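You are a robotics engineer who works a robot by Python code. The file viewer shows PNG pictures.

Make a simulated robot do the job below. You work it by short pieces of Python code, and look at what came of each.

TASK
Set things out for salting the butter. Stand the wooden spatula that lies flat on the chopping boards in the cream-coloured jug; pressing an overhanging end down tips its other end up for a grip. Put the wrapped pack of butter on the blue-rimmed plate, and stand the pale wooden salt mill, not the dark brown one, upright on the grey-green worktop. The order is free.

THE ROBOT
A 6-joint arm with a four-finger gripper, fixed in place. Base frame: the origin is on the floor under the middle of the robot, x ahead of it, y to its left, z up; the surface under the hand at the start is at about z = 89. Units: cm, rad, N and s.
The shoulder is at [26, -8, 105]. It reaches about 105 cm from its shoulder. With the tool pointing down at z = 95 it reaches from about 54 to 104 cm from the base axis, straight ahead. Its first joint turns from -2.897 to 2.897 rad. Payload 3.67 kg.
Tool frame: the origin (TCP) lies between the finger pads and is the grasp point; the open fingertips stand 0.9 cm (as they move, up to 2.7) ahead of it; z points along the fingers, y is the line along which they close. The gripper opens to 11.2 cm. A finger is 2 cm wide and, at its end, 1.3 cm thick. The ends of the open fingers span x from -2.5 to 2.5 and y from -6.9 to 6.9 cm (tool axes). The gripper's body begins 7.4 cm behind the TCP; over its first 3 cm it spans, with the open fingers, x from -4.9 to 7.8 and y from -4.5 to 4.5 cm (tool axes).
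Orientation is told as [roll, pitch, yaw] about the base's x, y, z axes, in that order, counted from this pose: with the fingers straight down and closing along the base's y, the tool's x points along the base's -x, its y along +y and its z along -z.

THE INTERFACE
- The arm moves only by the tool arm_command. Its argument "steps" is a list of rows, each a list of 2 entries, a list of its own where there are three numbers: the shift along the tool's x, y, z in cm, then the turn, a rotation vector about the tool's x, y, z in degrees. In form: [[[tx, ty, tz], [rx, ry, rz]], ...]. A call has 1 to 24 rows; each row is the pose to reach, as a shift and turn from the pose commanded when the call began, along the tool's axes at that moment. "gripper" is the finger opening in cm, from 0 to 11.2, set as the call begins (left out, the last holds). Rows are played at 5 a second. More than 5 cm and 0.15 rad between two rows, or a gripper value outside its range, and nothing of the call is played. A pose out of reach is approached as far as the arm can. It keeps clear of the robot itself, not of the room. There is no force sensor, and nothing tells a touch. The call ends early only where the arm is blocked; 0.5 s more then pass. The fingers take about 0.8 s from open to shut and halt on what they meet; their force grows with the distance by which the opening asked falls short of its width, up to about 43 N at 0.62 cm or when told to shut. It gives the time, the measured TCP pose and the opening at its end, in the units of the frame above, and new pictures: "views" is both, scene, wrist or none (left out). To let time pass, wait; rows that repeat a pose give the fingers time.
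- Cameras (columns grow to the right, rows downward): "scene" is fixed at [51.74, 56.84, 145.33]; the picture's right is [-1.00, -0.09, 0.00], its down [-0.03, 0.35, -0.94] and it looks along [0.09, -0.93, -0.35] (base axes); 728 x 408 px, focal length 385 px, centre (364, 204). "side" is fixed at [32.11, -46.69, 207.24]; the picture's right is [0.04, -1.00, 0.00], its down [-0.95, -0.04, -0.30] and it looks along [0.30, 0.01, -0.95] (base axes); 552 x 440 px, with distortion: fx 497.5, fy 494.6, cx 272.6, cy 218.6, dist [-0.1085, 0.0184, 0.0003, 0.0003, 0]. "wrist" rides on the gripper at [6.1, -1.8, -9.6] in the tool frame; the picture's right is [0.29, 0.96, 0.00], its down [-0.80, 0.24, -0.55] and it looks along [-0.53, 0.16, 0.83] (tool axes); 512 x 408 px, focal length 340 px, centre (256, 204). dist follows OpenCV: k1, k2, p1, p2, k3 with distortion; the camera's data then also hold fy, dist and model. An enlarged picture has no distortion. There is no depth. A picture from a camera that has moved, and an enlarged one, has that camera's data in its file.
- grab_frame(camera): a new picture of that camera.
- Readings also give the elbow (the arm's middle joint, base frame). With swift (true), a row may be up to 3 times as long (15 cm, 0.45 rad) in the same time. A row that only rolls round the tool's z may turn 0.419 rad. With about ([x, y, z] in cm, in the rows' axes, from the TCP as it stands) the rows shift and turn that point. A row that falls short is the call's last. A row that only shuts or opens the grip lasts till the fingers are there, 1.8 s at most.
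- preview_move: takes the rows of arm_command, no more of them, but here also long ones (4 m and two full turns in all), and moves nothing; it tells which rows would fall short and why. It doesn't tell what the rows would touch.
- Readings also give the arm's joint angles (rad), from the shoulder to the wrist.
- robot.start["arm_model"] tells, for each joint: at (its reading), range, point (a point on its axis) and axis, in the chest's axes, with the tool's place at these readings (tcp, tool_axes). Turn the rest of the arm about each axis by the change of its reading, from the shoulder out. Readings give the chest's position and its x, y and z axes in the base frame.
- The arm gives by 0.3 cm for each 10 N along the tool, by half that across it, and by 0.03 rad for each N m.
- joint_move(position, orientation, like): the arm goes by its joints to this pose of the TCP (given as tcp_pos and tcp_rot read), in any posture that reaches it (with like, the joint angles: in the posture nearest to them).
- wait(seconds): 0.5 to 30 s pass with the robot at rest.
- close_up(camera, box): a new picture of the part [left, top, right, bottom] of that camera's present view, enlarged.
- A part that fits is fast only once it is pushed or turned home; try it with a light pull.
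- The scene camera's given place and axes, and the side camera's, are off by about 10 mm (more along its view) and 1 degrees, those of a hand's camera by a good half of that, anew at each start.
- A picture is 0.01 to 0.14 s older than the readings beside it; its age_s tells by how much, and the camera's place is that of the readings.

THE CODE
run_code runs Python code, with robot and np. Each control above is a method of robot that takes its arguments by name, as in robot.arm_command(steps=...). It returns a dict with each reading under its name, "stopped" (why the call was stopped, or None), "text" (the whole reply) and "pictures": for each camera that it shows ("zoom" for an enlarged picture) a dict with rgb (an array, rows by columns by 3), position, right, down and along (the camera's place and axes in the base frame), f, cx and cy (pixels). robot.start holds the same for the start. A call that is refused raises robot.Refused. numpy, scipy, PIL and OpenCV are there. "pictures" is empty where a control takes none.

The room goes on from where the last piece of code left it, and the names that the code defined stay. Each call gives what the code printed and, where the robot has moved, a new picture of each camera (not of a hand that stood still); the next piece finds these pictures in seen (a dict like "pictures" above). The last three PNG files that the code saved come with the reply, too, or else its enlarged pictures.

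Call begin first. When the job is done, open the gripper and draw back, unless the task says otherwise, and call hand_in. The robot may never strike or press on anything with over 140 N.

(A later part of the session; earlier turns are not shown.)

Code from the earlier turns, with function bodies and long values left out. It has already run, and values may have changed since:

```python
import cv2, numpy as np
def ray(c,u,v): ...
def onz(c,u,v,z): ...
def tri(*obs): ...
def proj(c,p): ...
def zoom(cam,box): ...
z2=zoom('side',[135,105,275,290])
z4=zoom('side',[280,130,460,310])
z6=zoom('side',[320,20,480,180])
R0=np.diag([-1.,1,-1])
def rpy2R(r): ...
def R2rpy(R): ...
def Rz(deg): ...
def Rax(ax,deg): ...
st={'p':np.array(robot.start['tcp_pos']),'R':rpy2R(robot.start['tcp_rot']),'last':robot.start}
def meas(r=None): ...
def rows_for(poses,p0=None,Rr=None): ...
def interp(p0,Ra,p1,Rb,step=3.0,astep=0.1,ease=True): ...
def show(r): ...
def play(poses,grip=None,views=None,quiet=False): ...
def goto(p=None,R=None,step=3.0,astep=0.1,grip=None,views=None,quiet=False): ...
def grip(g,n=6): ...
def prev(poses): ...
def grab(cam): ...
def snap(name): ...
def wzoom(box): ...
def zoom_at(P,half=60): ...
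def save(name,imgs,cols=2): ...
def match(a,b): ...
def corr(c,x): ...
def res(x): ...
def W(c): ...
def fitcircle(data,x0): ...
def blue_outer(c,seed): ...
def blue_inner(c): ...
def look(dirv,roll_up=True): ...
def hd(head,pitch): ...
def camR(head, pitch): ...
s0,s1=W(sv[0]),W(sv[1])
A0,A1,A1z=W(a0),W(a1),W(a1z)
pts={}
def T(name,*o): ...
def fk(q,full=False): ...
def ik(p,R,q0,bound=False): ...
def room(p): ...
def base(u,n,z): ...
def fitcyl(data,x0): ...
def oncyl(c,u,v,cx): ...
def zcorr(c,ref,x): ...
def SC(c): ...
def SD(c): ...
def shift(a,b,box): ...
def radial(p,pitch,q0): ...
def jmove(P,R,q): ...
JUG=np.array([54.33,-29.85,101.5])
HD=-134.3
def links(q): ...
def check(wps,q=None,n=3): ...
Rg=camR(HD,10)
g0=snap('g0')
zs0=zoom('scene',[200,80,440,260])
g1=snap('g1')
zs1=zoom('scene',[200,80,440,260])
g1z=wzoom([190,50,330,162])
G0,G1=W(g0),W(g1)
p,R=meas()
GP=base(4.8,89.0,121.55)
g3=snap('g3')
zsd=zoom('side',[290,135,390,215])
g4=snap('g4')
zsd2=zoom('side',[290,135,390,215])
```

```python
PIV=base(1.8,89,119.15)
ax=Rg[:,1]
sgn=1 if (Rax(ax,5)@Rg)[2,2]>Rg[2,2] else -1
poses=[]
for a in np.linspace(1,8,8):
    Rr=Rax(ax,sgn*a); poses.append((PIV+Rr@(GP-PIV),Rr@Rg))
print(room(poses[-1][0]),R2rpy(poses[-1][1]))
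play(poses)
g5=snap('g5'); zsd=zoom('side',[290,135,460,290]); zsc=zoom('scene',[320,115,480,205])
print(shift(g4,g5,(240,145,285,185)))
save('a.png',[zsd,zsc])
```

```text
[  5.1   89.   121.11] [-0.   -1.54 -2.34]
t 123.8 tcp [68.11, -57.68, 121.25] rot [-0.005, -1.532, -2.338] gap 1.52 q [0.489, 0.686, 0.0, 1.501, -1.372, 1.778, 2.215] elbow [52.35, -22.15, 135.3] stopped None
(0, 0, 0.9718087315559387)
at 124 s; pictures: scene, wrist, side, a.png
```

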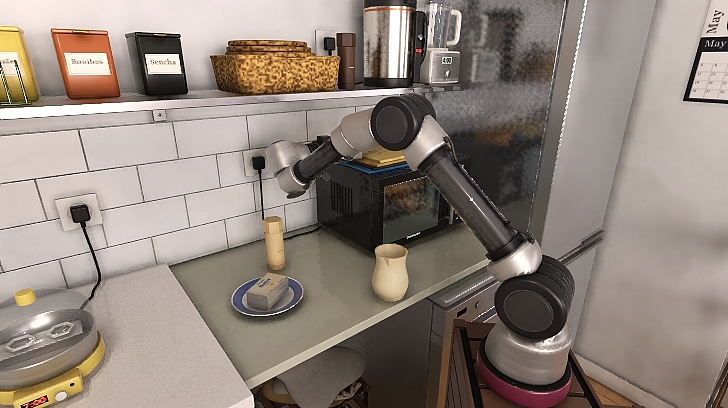

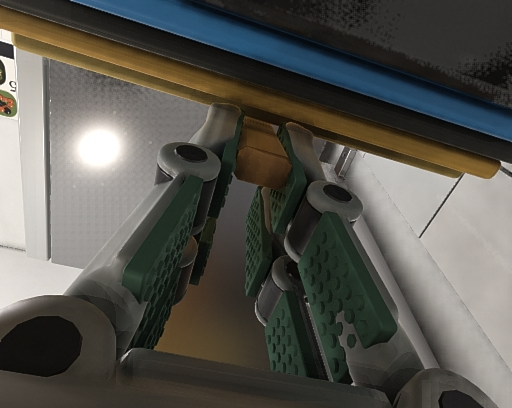

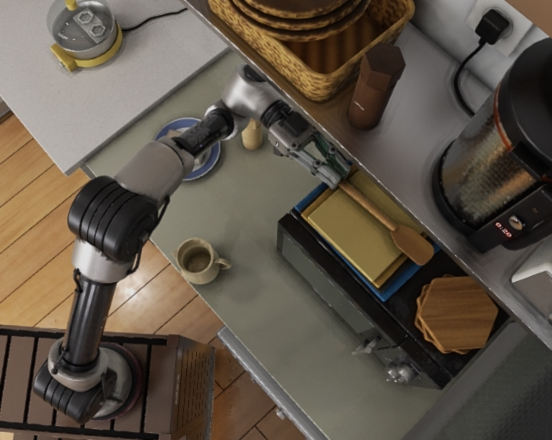

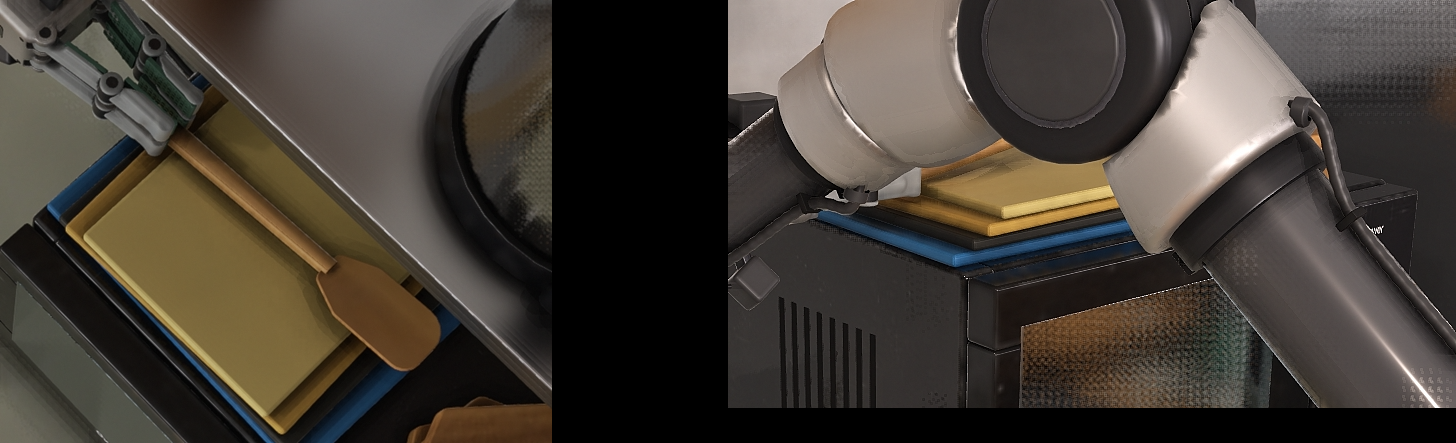

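```python
pm,Rmm=g4['tp'],g4['tR']
TIP=Rmm.T@(base(-19.5,88.6,119.8)-pm); END=Rmm.T@(base(6.35,89.05,119.8)-pm); print(TIP,END)
R1=st['R']
Rv=camR(HD,100)
Rv=Rv if Rv[:,1]@Rg[:,1]>0 else Rax(Rg[:,1],-sgn*90)@Rg
Rv=Rax(Rg[:,1],-sgn*90)@Rg
print(Rv@(TIP-END)/np.linalg.norm(TIP-END))
Pj=np.r_[JUG[:2],107]-Rv@TIP
wps=[(st['p']+[0,0,3],R1),(base(10,74,127),Rg),(base(14,63,131),Rax(Rg[:,1],-sgn*45)@Rg),(Pj,Rv)]
check(wps)
for P,R in wps: print('tip',room(P+R@TIP))
goto(*wps[0],step=1.0)
goto(*wps[1],step=2.0)
g6=snap('g6'); print(shift(g4,g6,(240,145,285,185)))
```

```text
[-2.58 -0.09 24.32] [ 2.04 -0.02 -1.12]
[-0.01 -0.   -1.  ]
[  5.1   89.   124.11] [ 0.49  0.67  0.    1.46 -1.39  1.79  2.16] {'wrist': [28.7, 89.3, 124.9], 'fore_end': [29.0, 85.5, 119.2], 'fore_mid': [23.2, 64.6, 132.7], 'elbow': [20.0, 52.8, 135.7]}
[ 10.  74. 127.] [ 0.31  0.32  0.    1.85 -1.15  1.84  2.27] {'wrist': [33.3, 74.3, 131.1], 'fore_end': [34.3, 69.9, 125.9], 'fore_mid': [25.0, 50.9, 140.4], 'elbow': [19.7, 40.0, 143.9]}
[ 14.  63. 131.] [ 0.24 -0.02  0.    1.71 -0.53  1.77  2.09] {'wrist': [27.6, 63.2, 150.4], 'fore_end': [32.5, 59.9, 146.9], 'fore_mid': [19.9, 37.9, 150.0], 'elbow': [13.7, 27.1, 147.4]}
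[ 14.06  60.03 131.4 ] [ 0.63 -0.14  0.    1.59  0.17  1.66  1.73] {'wrist': [10.0, 60.0, 154.7], 'fore_end': [16.7, 58.9, 155.9], 'fore_mid': [13.4, 33.8, 152.9], 'elbow': [11.9, 22.4, 147.5]}
tip [-19.28  88.57 125.84]
tip [-14.39  73.57 125.32]
tip [ -2.06  62.68 112.56]
tip [ 15.75  59.96 107.  ]
t 125.1 tcp [68.15, -57.65, 124.09] rot [-0.062, -1.53, -2.283] gap 1.52 q [0.49, 0.661, 0.0, 1.464, -1.384, 1.789, 2.152] elbow [51.86, -21.65, 136.02] stopped None
t 128.0 tcp [60.51, -43.7, 127.03] rot [0.004, -1.401, -2.345] gap 1.52 q [0.305, 0.319, 0.0, 1.855, -1.155, 1.843, 2.274] elbow [42.56, -12.97, 144.05] stopped None
(0, 0, 0.8878321051597595)
at 128 s; pictures: scene, wrist, side
```

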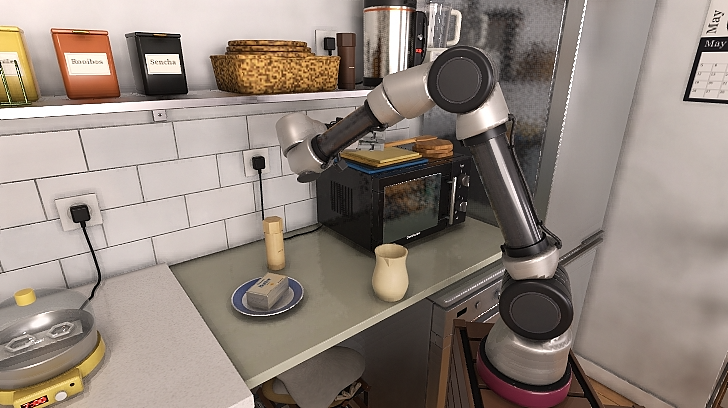

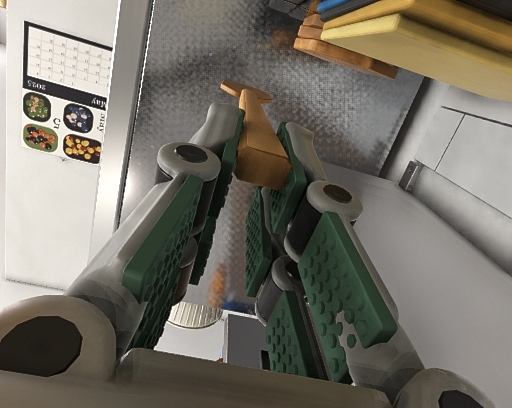

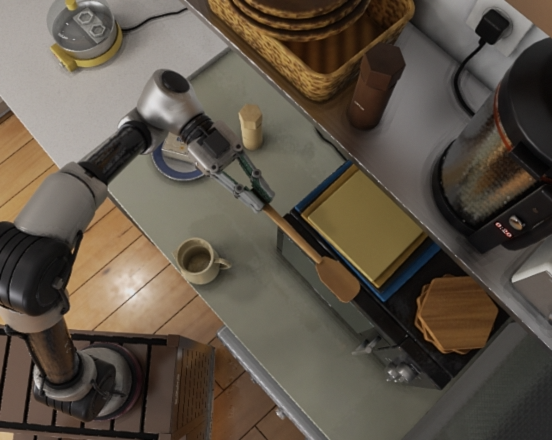

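```python
goto(*wps[2],step=2.0,astep=0.08)
goto(*wps[3],step=2.0,astep=0.08)
g7=snap('g7'); print(shift(g4,g7,(240,145,285,185)))
g7z=wzoom([170,20,330,148]); zsc=zoom('scene',[310,195,480,305]); zsd=zoom('side',[130,180,280,310])
p,R=meas(); tip=p+R@TIP; print(tip,proj(SC(zsc),tip),proj(SC(zsc),JUG),proj(W(g7z),tip),proj(W(g7z),JUG))
save('a.png',[g7z,zsc,zsd],3)
```

```text
t 131.2 tcp [55.25, -33.33, 131.02] rot [0.005, -0.616, -2.342] gap 1.52 q [0.236, -0.028, 0.0, 1.716, -0.532, 1.765, 2.084] elbow [28.89, -8.77, 147.37] stopped None
t 134.3 tcp [53.11, -31.23, 131.48] rot [0.001, 0.17, -2.344] gap 1.52 q [0.628, -0.145, 0.0, 1.593, 0.169, 1.665, 1.733] elbow [24.11, -6.61, 147.09] stopped None
(87, 0, 0.747390866279602)
[ 54.16 -30.06 107.08] [355.08 131.07] [350.42 206.75] [238.6  217.44] [237.14 194.54]
at 134 s; pictures: scene, wrist, side
```

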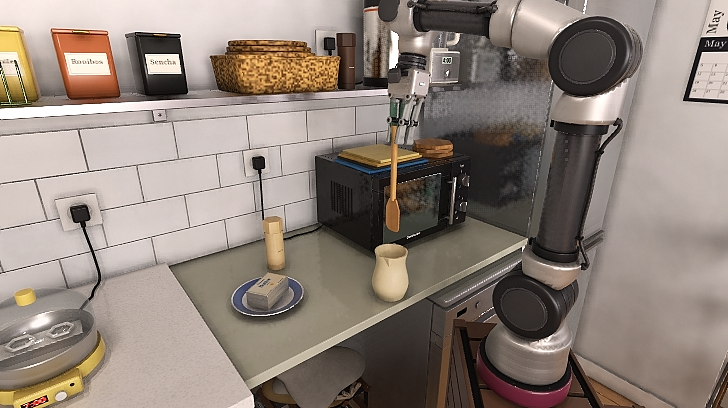

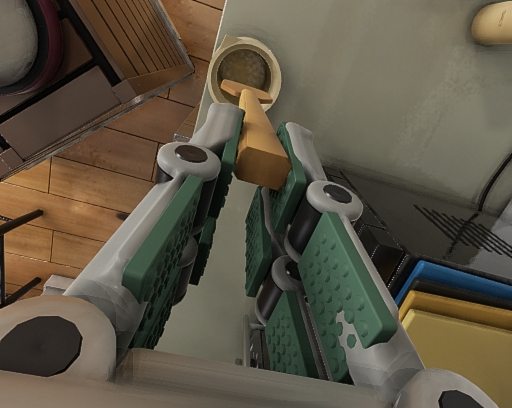

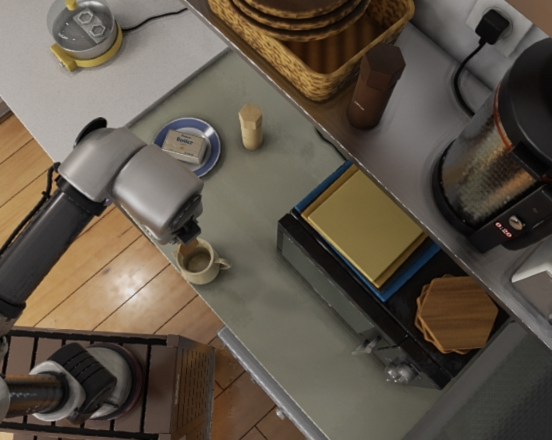

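View /workdir/runs/start0/a.png

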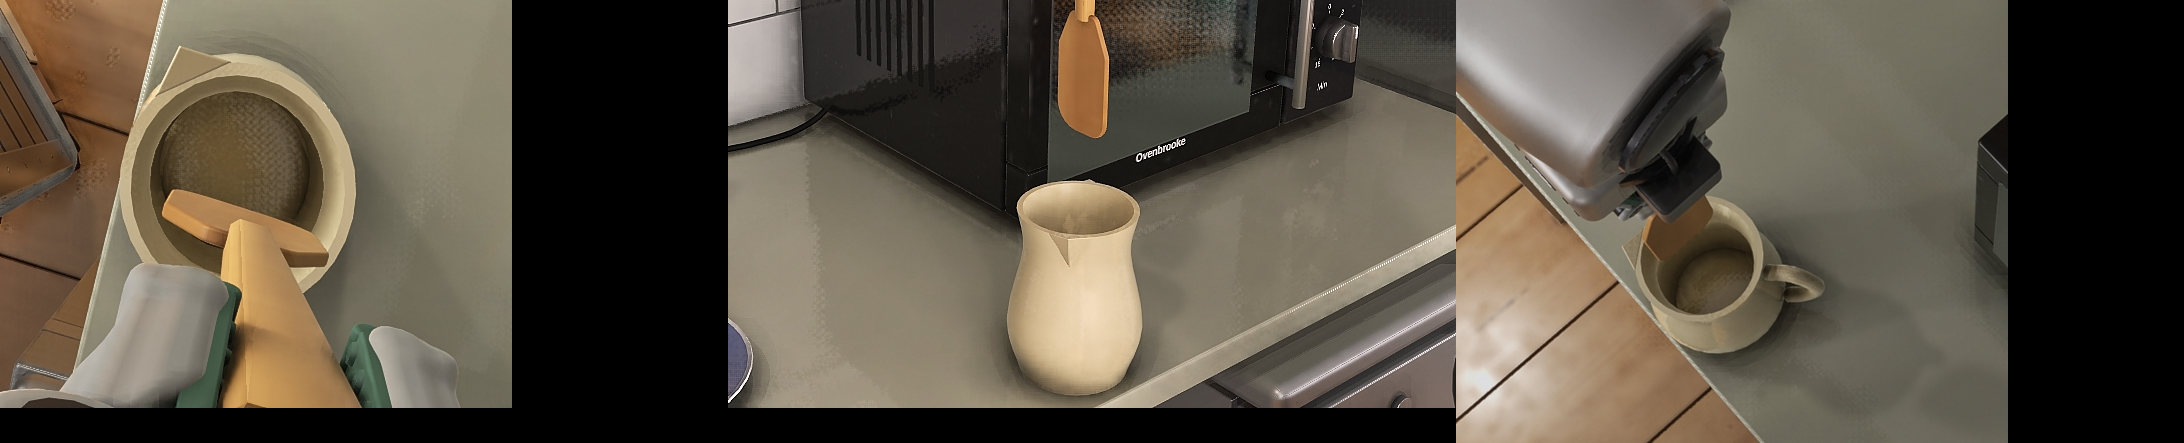

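```python
p,R=meas(); tipm=p+R@TIP+np.array([-0.12,-0.05,0])
off=np.r_[JUG[:2]-tipm[:2],0]; print(off)
Pj2=st['p']+off
jb=zoom('scene',[330,215,460,305])
goto(Pj2-[0,0,7],Rv,step=1.2)
ja=zoom('scene',[330,215,460,305]); print('jug',shift(jb,ja,(250,250,400,400))); w_a=wzoom([150,20,350,180])
goto(Pj2-[0,0,15],Rv,step=1.2)
jc=zoom('scene',[330,215,460,305]); print('jug',shift(jb,jc,(250,250,400,400))); w_b=wzoom([150,20,350,180])
p,R=meas(); print('tip',p+R@TIP)
save('c.png',[w_a,w_b,ja,jc])
```

```text
[0.29 0.26 0.  ]
t 136.6 tcp [53.44, -30.93, 124.6] rot [0.001, 0.169, -2.342] gap 1.52 q [0.616, -0.161, 0.0, 1.792, 0.168, 1.482, 1.714] elbow [23.65, -6.55, 147.47] stopped None
jug (0, 0, 0.9995480179786682)
t 138.9 tcp [53.58, -30.85, 116.38] rot [0.0, 0.169, -2.342] gap 1.52 q [0.614, -0.141, 0.0, 1.993, 0.175, 1.269, 1.679] elbow [24.24, -7.31, 147.57] stopped None
jug (0, 0, 0.9996197819709778)
tip [ 54.59 -29.68  91.97]
at 139 s; pictures: scene, wrist, side, c.png
```

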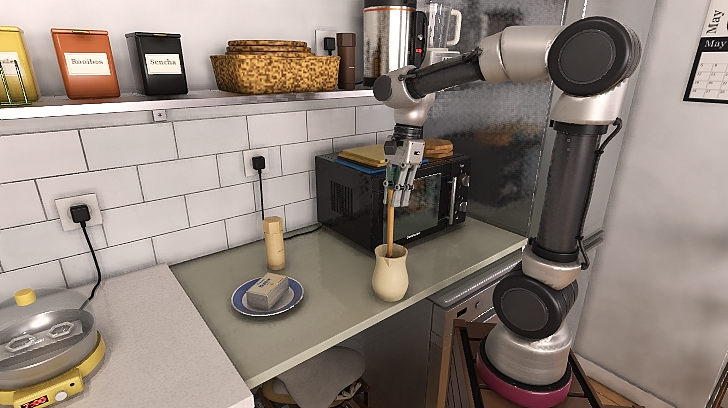

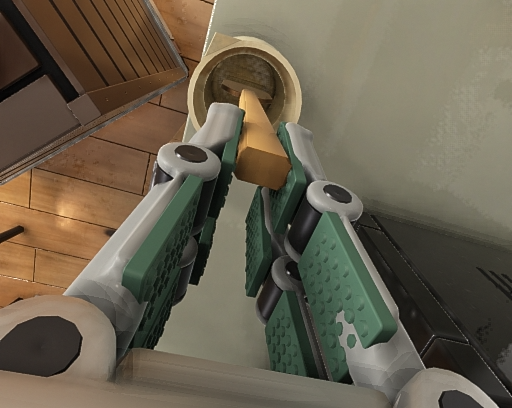

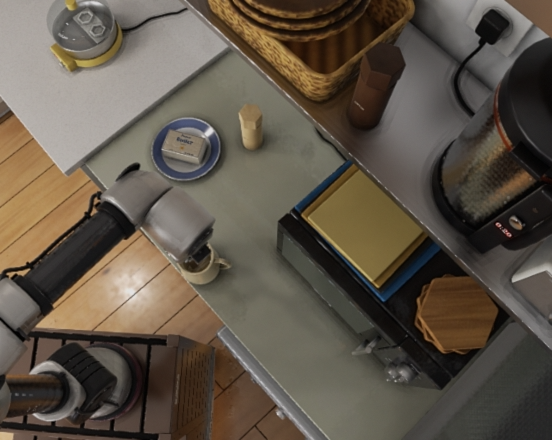

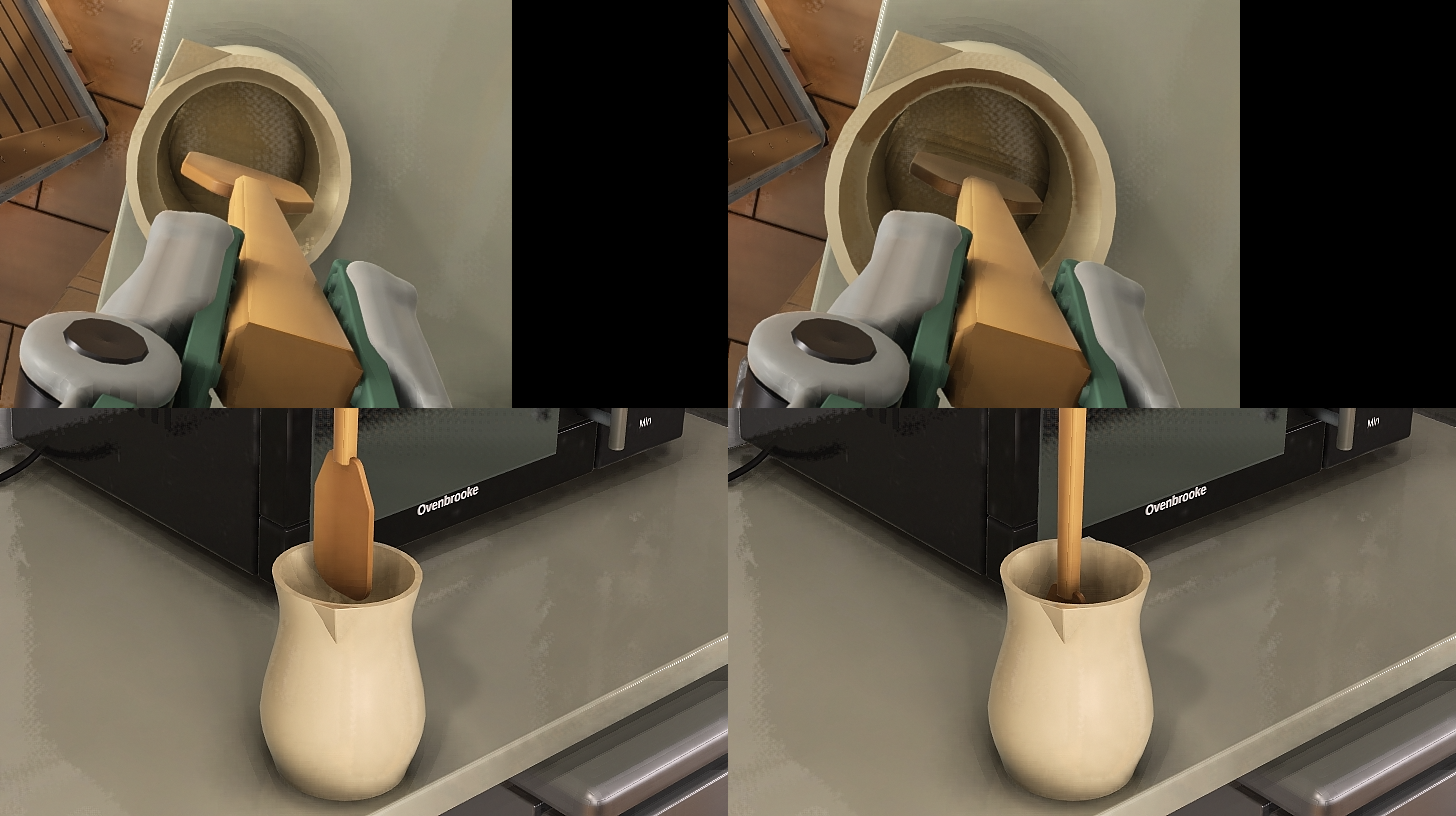

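```python
tipc=st['p']+Rv@TIP-[0,0,1.0]
Rl=Rax(Rg[:,1],sgn*11)@Rv
print('lean dir',room(Rl@(END-TIP)))
goto(tipc-Rl@TIP,Rl,step=0.8,astep=0.04)
jd=zoom('scene',[320,165,460,305]); w_c=wzoom([150,20,350,180]); p,R=meas(); print('tip',p+R@TIP)
jc=zoom('scene',[330,215,460,305]); print('jug',shift(jb,jc,(250,250,400,400)))
P_l=st['p'].copy()
for dz in(0.5,0.9,1.2):
    goto(P_l-[0,0,dz],Rl,step=0.3,quiet=True); p,R=meas()
    je=zoom('scene',[320,165,460,305]); w_d=wzoom([150,20,350,180])
    print(dz,'tip',p+R@TIP,'cmd-meas',st['p']-p,'ingrip',shift(w_c,w_d,(225,300,370,400)))
    if (p-st['p'])[2]>0.3: break
save('c.png',[w_c,w_d,jd,je])
```

```text
lean dir [ 5.06  0.14 25.35]
t 140.9 tcp [56.83, -27.46, 115.23] rot [-0.002, -0.016, -2.345] gap 1.52 q [0.365, -0.122, 0.0, 2.03, -0.016, 1.239, 1.986] elbow [24.75, -7.43, 147.62] stopped None
tip [ 54.65 -29.48  90.96]
jug (0, 0, 0.9995262622833252)
0.5 tip [ 54.68 -29.53  90.62] cmd-meas [-0.01  0.   -0.13] ingrip (0, 0, 0.9990888237953186)
0.9 tip [ 54.7  -29.49  90.12] cmd-meas [-0.06 -0.01 -0.03] ingrip (0, 0, 0.9989824891090393)
1.2 tip [ 54.63 -29.5   89.82] cmd-meas [ 0.01  0.   -0.03] ingrip (0, 0, 0.9987924098968506)
at 143 s; pictures: scene, wrist, side, c.png
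```

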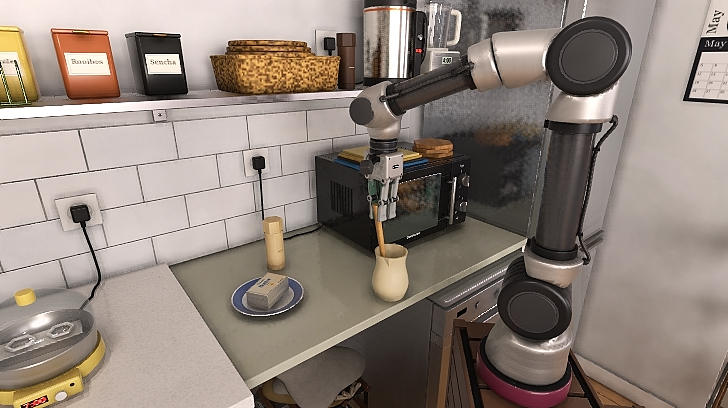

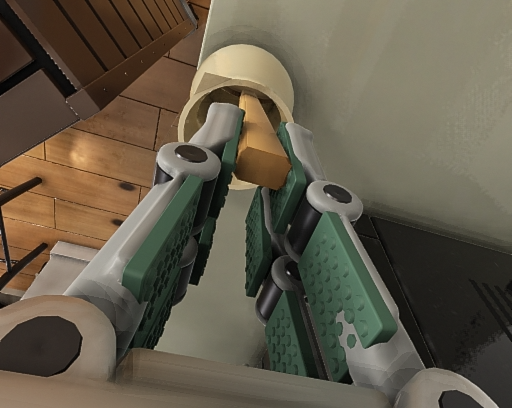

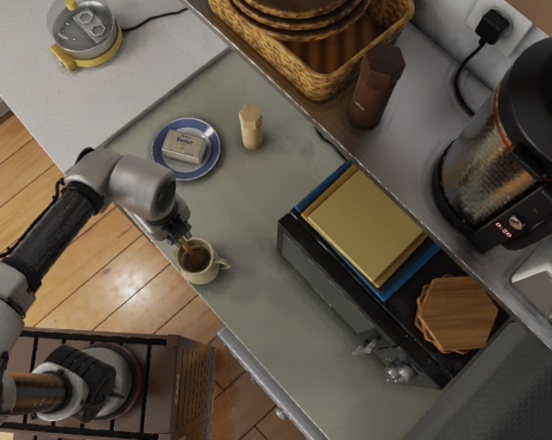

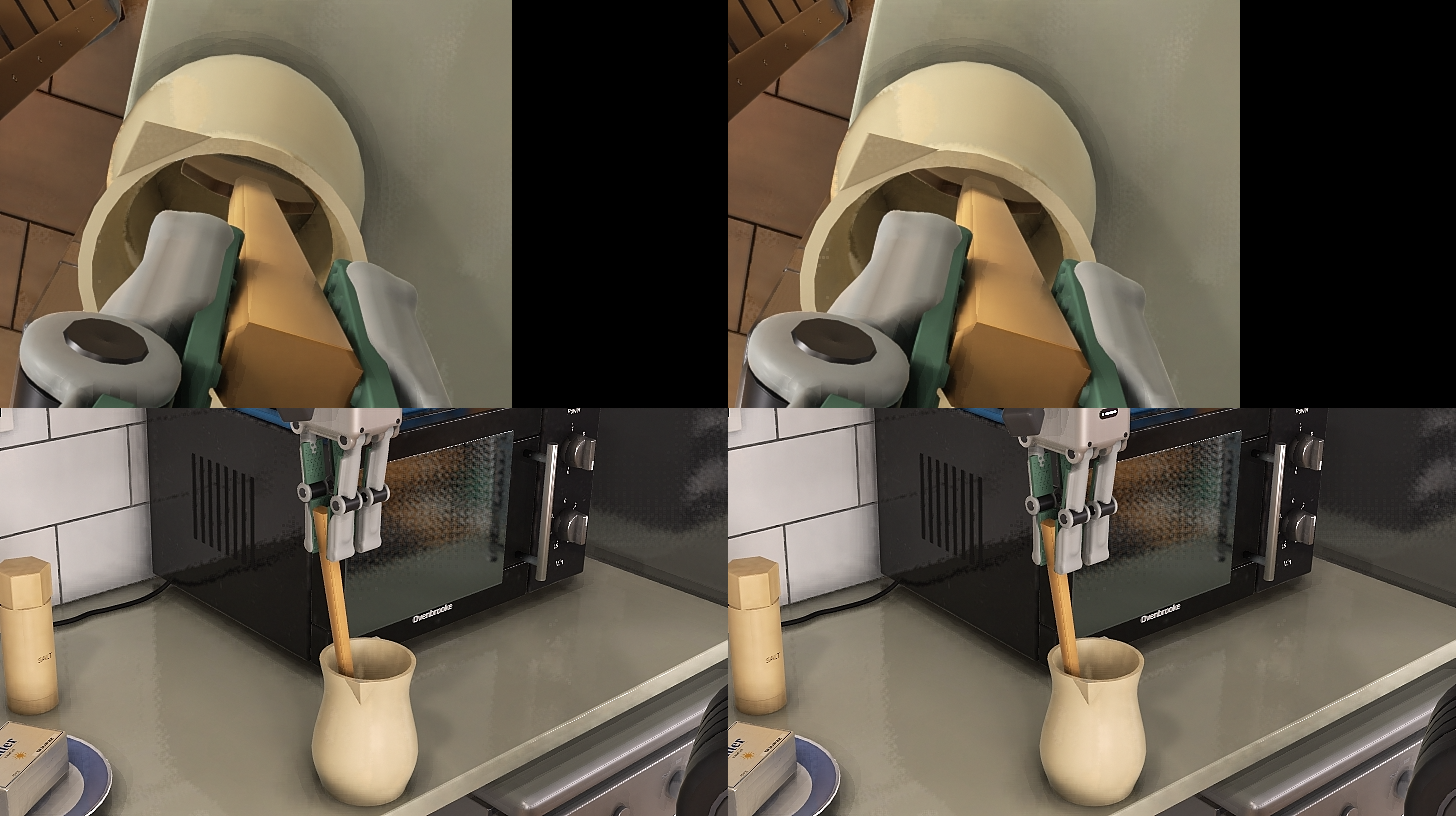

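```python
goto(P_l-[0,0,1.42],Rl,step=0.3); p,R=meas(); print('tip',p+R@TIP,'cmd-meas',st['p']-p)
grip(2.4,5); grip(5.0,5)
je=zoom('scene',[320,165,460,305]); jc=zoom('scene',[330,215,460,305]); print('jug',shift(jb,jc,(250,250,400,400)))
save('c.png',[je],1)
```

```text
t 143.7 tcp [56.73, -27.42, 113.97] rot [-0.002, -0.014, -2.345] gap 1.52 q [0.363, -0.115, 0.0, 2.058, -0.014, 1.203, 1.986] elbow [24.99, -7.63, 147.3] stopped None
tip [ 54.59 -29.41  89.69] cmd-meas [ 0.05 -0.09 -0.12]
t 145.3 tcp [56.73, -27.4, 114.02] rot [-0.003, -0.014, -2.345] gap 2.35 q [0.363, -0.115, 0.0, 2.056, -0.014, 1.206, 1.986] elbow [25.29, -7.74, 147.43] stopped None
t 146.9 tcp [56.74, -27.42, 113.95] rot [-0.003, -0.014, -2.345] gap 4.93 q [0.363, -0.113, 0.0, 2.056, -0.014, 1.204, 1.984] elbow [25.29, -7.74, 147.43] stopped None
jug (0, 0, 0.9994654655456543)
at 147 s; pictures: scene, wrist, side, c.png
```

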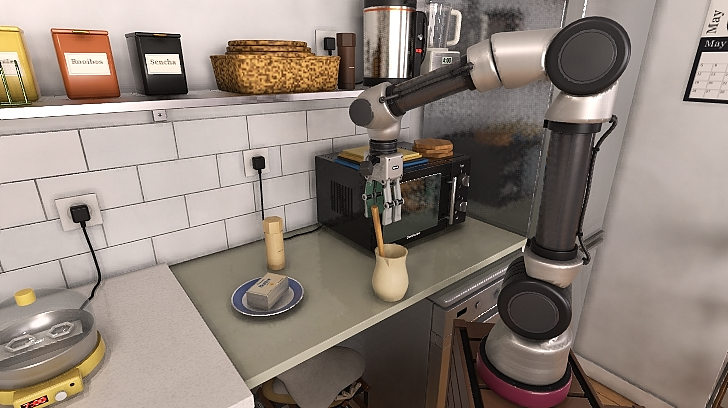

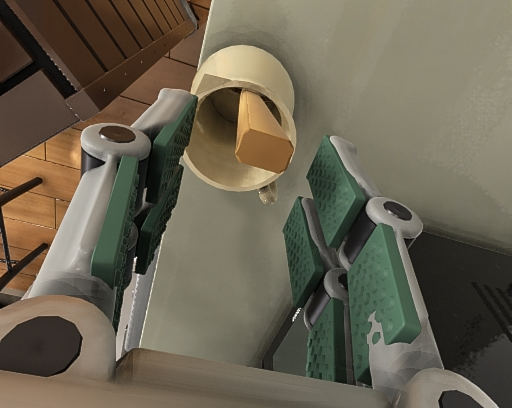

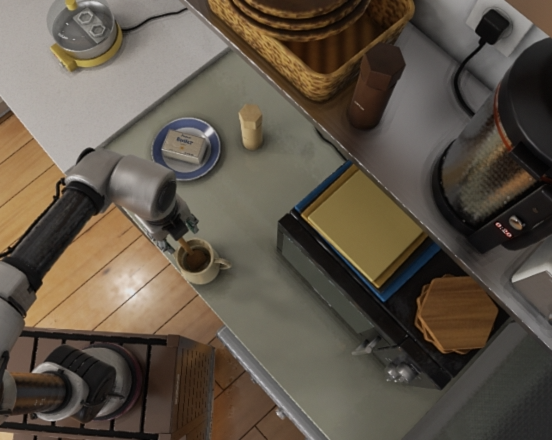

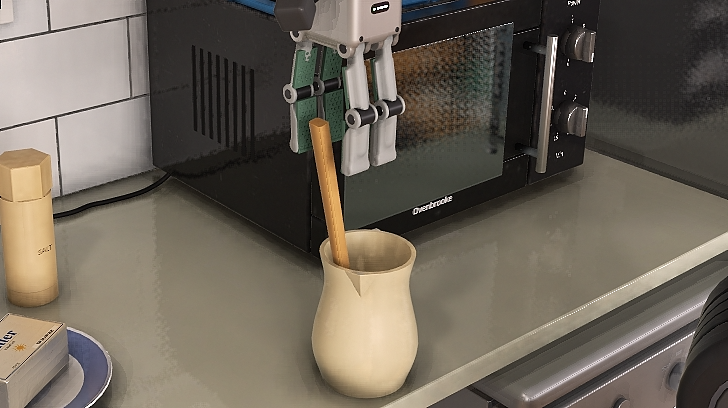

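```python
goto(st['p']+[0,0,12],Rl,step=1.5,grip=8.0)
goto((68,-13,131),Rz(-90)@R0,grip=11.2)
r=robot.wait(seconds=5); st['last']=r
f1=zoom('scene',[215,175,445,325]); f2=zoom('side',[130,80,320,300]); f3=zoom('side',[280,130,460,310]); f4=zoom('side',[320,20,480,180]); f5=zoom('scene',[320,115,480,205])
print('boards',shift(z4,f3,(85,170,170,260)),shift(z4,f3,(250,350,330,425)),'pepper',shift(z6,f4,(130,70,290,200)),'coasters',shift(z4,f3,(400,350,540,430)))
jc=zoom('scene',[330,215,460,305]); print('jug',shift(jb,jc,(250,250,400,400)))
f6=zoom('side',[135,105,275,290]); print('plate',shift(z2,f6,(145,70,175,150)))
save('c.png',[f1,f2]); save('d.png',[f3,f4,f5],3)
```

```text
t 149.7 tcp [56.69, -27.53, 125.91] rot [-0.004, -0.015, -2.344] gap 7.97 q [0.365, -0.143, 0.0, 1.763, -0.012, 1.529, 1.979] elbow [24.17, -7.43, 147.84] stopped None
t 152.4 tcp [68.0, -13.01, 131.05] rot [-0.003, 0.002, -1.571] gap 11.16 q [-0.045, 0.01, 0.0, 1.468, 0.002, 1.663, 1.618] elbow [30.44, -7.79, 147.26] stopped None
boards (0, 0, 0.998768150806427) (0, 0, 0.999403715133667) pepper (0, 0, 0.9986999034881592) coasters (0, 0, 0.9977048635482788)
jug (0, 0, 0.9993953704833984)
plate (0, 0, 0.974744439125061)
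at 157 s; pictures: scene, wrist, side, c.png
```

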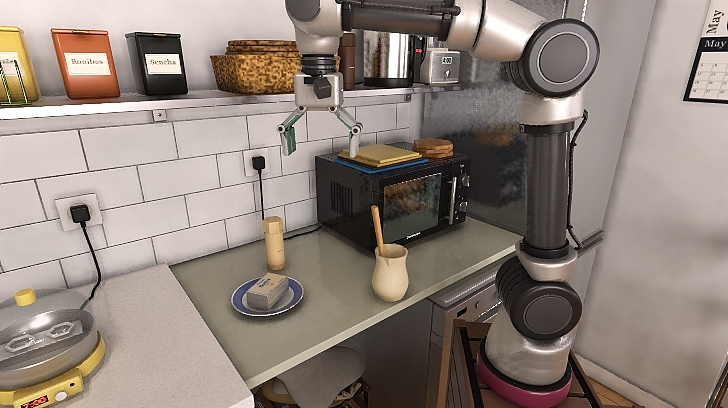

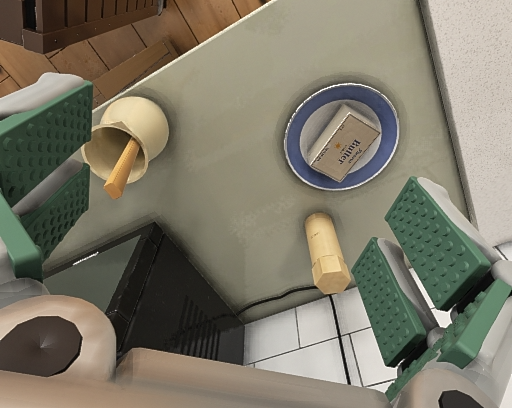

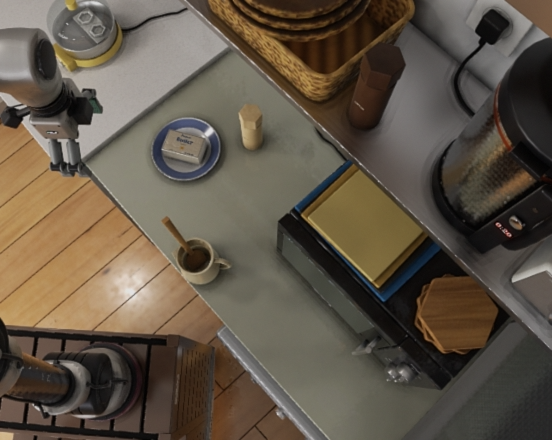

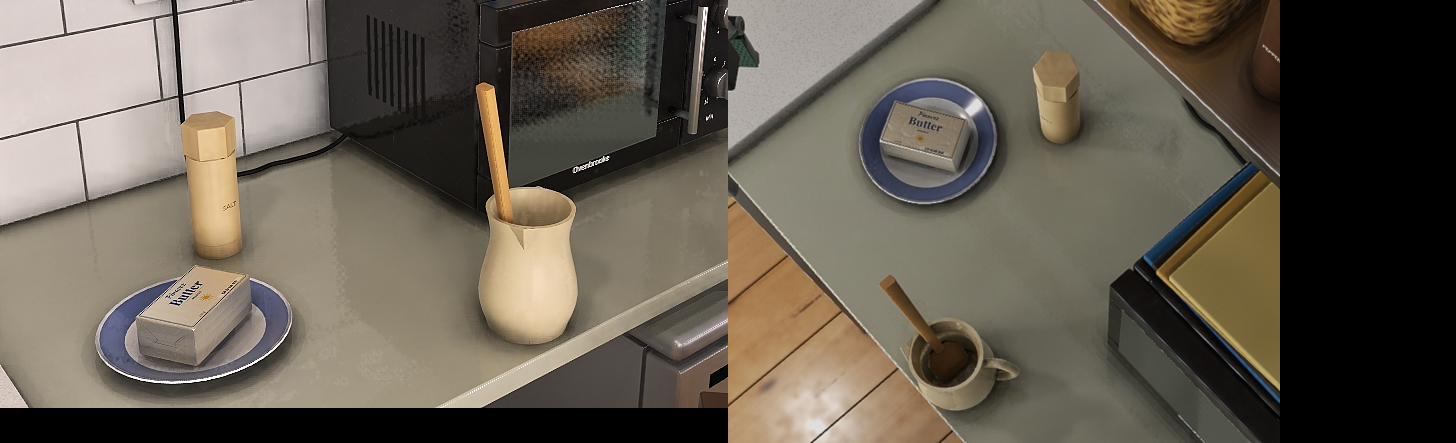

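Request:
hand_in()

```text
Handed in.
```

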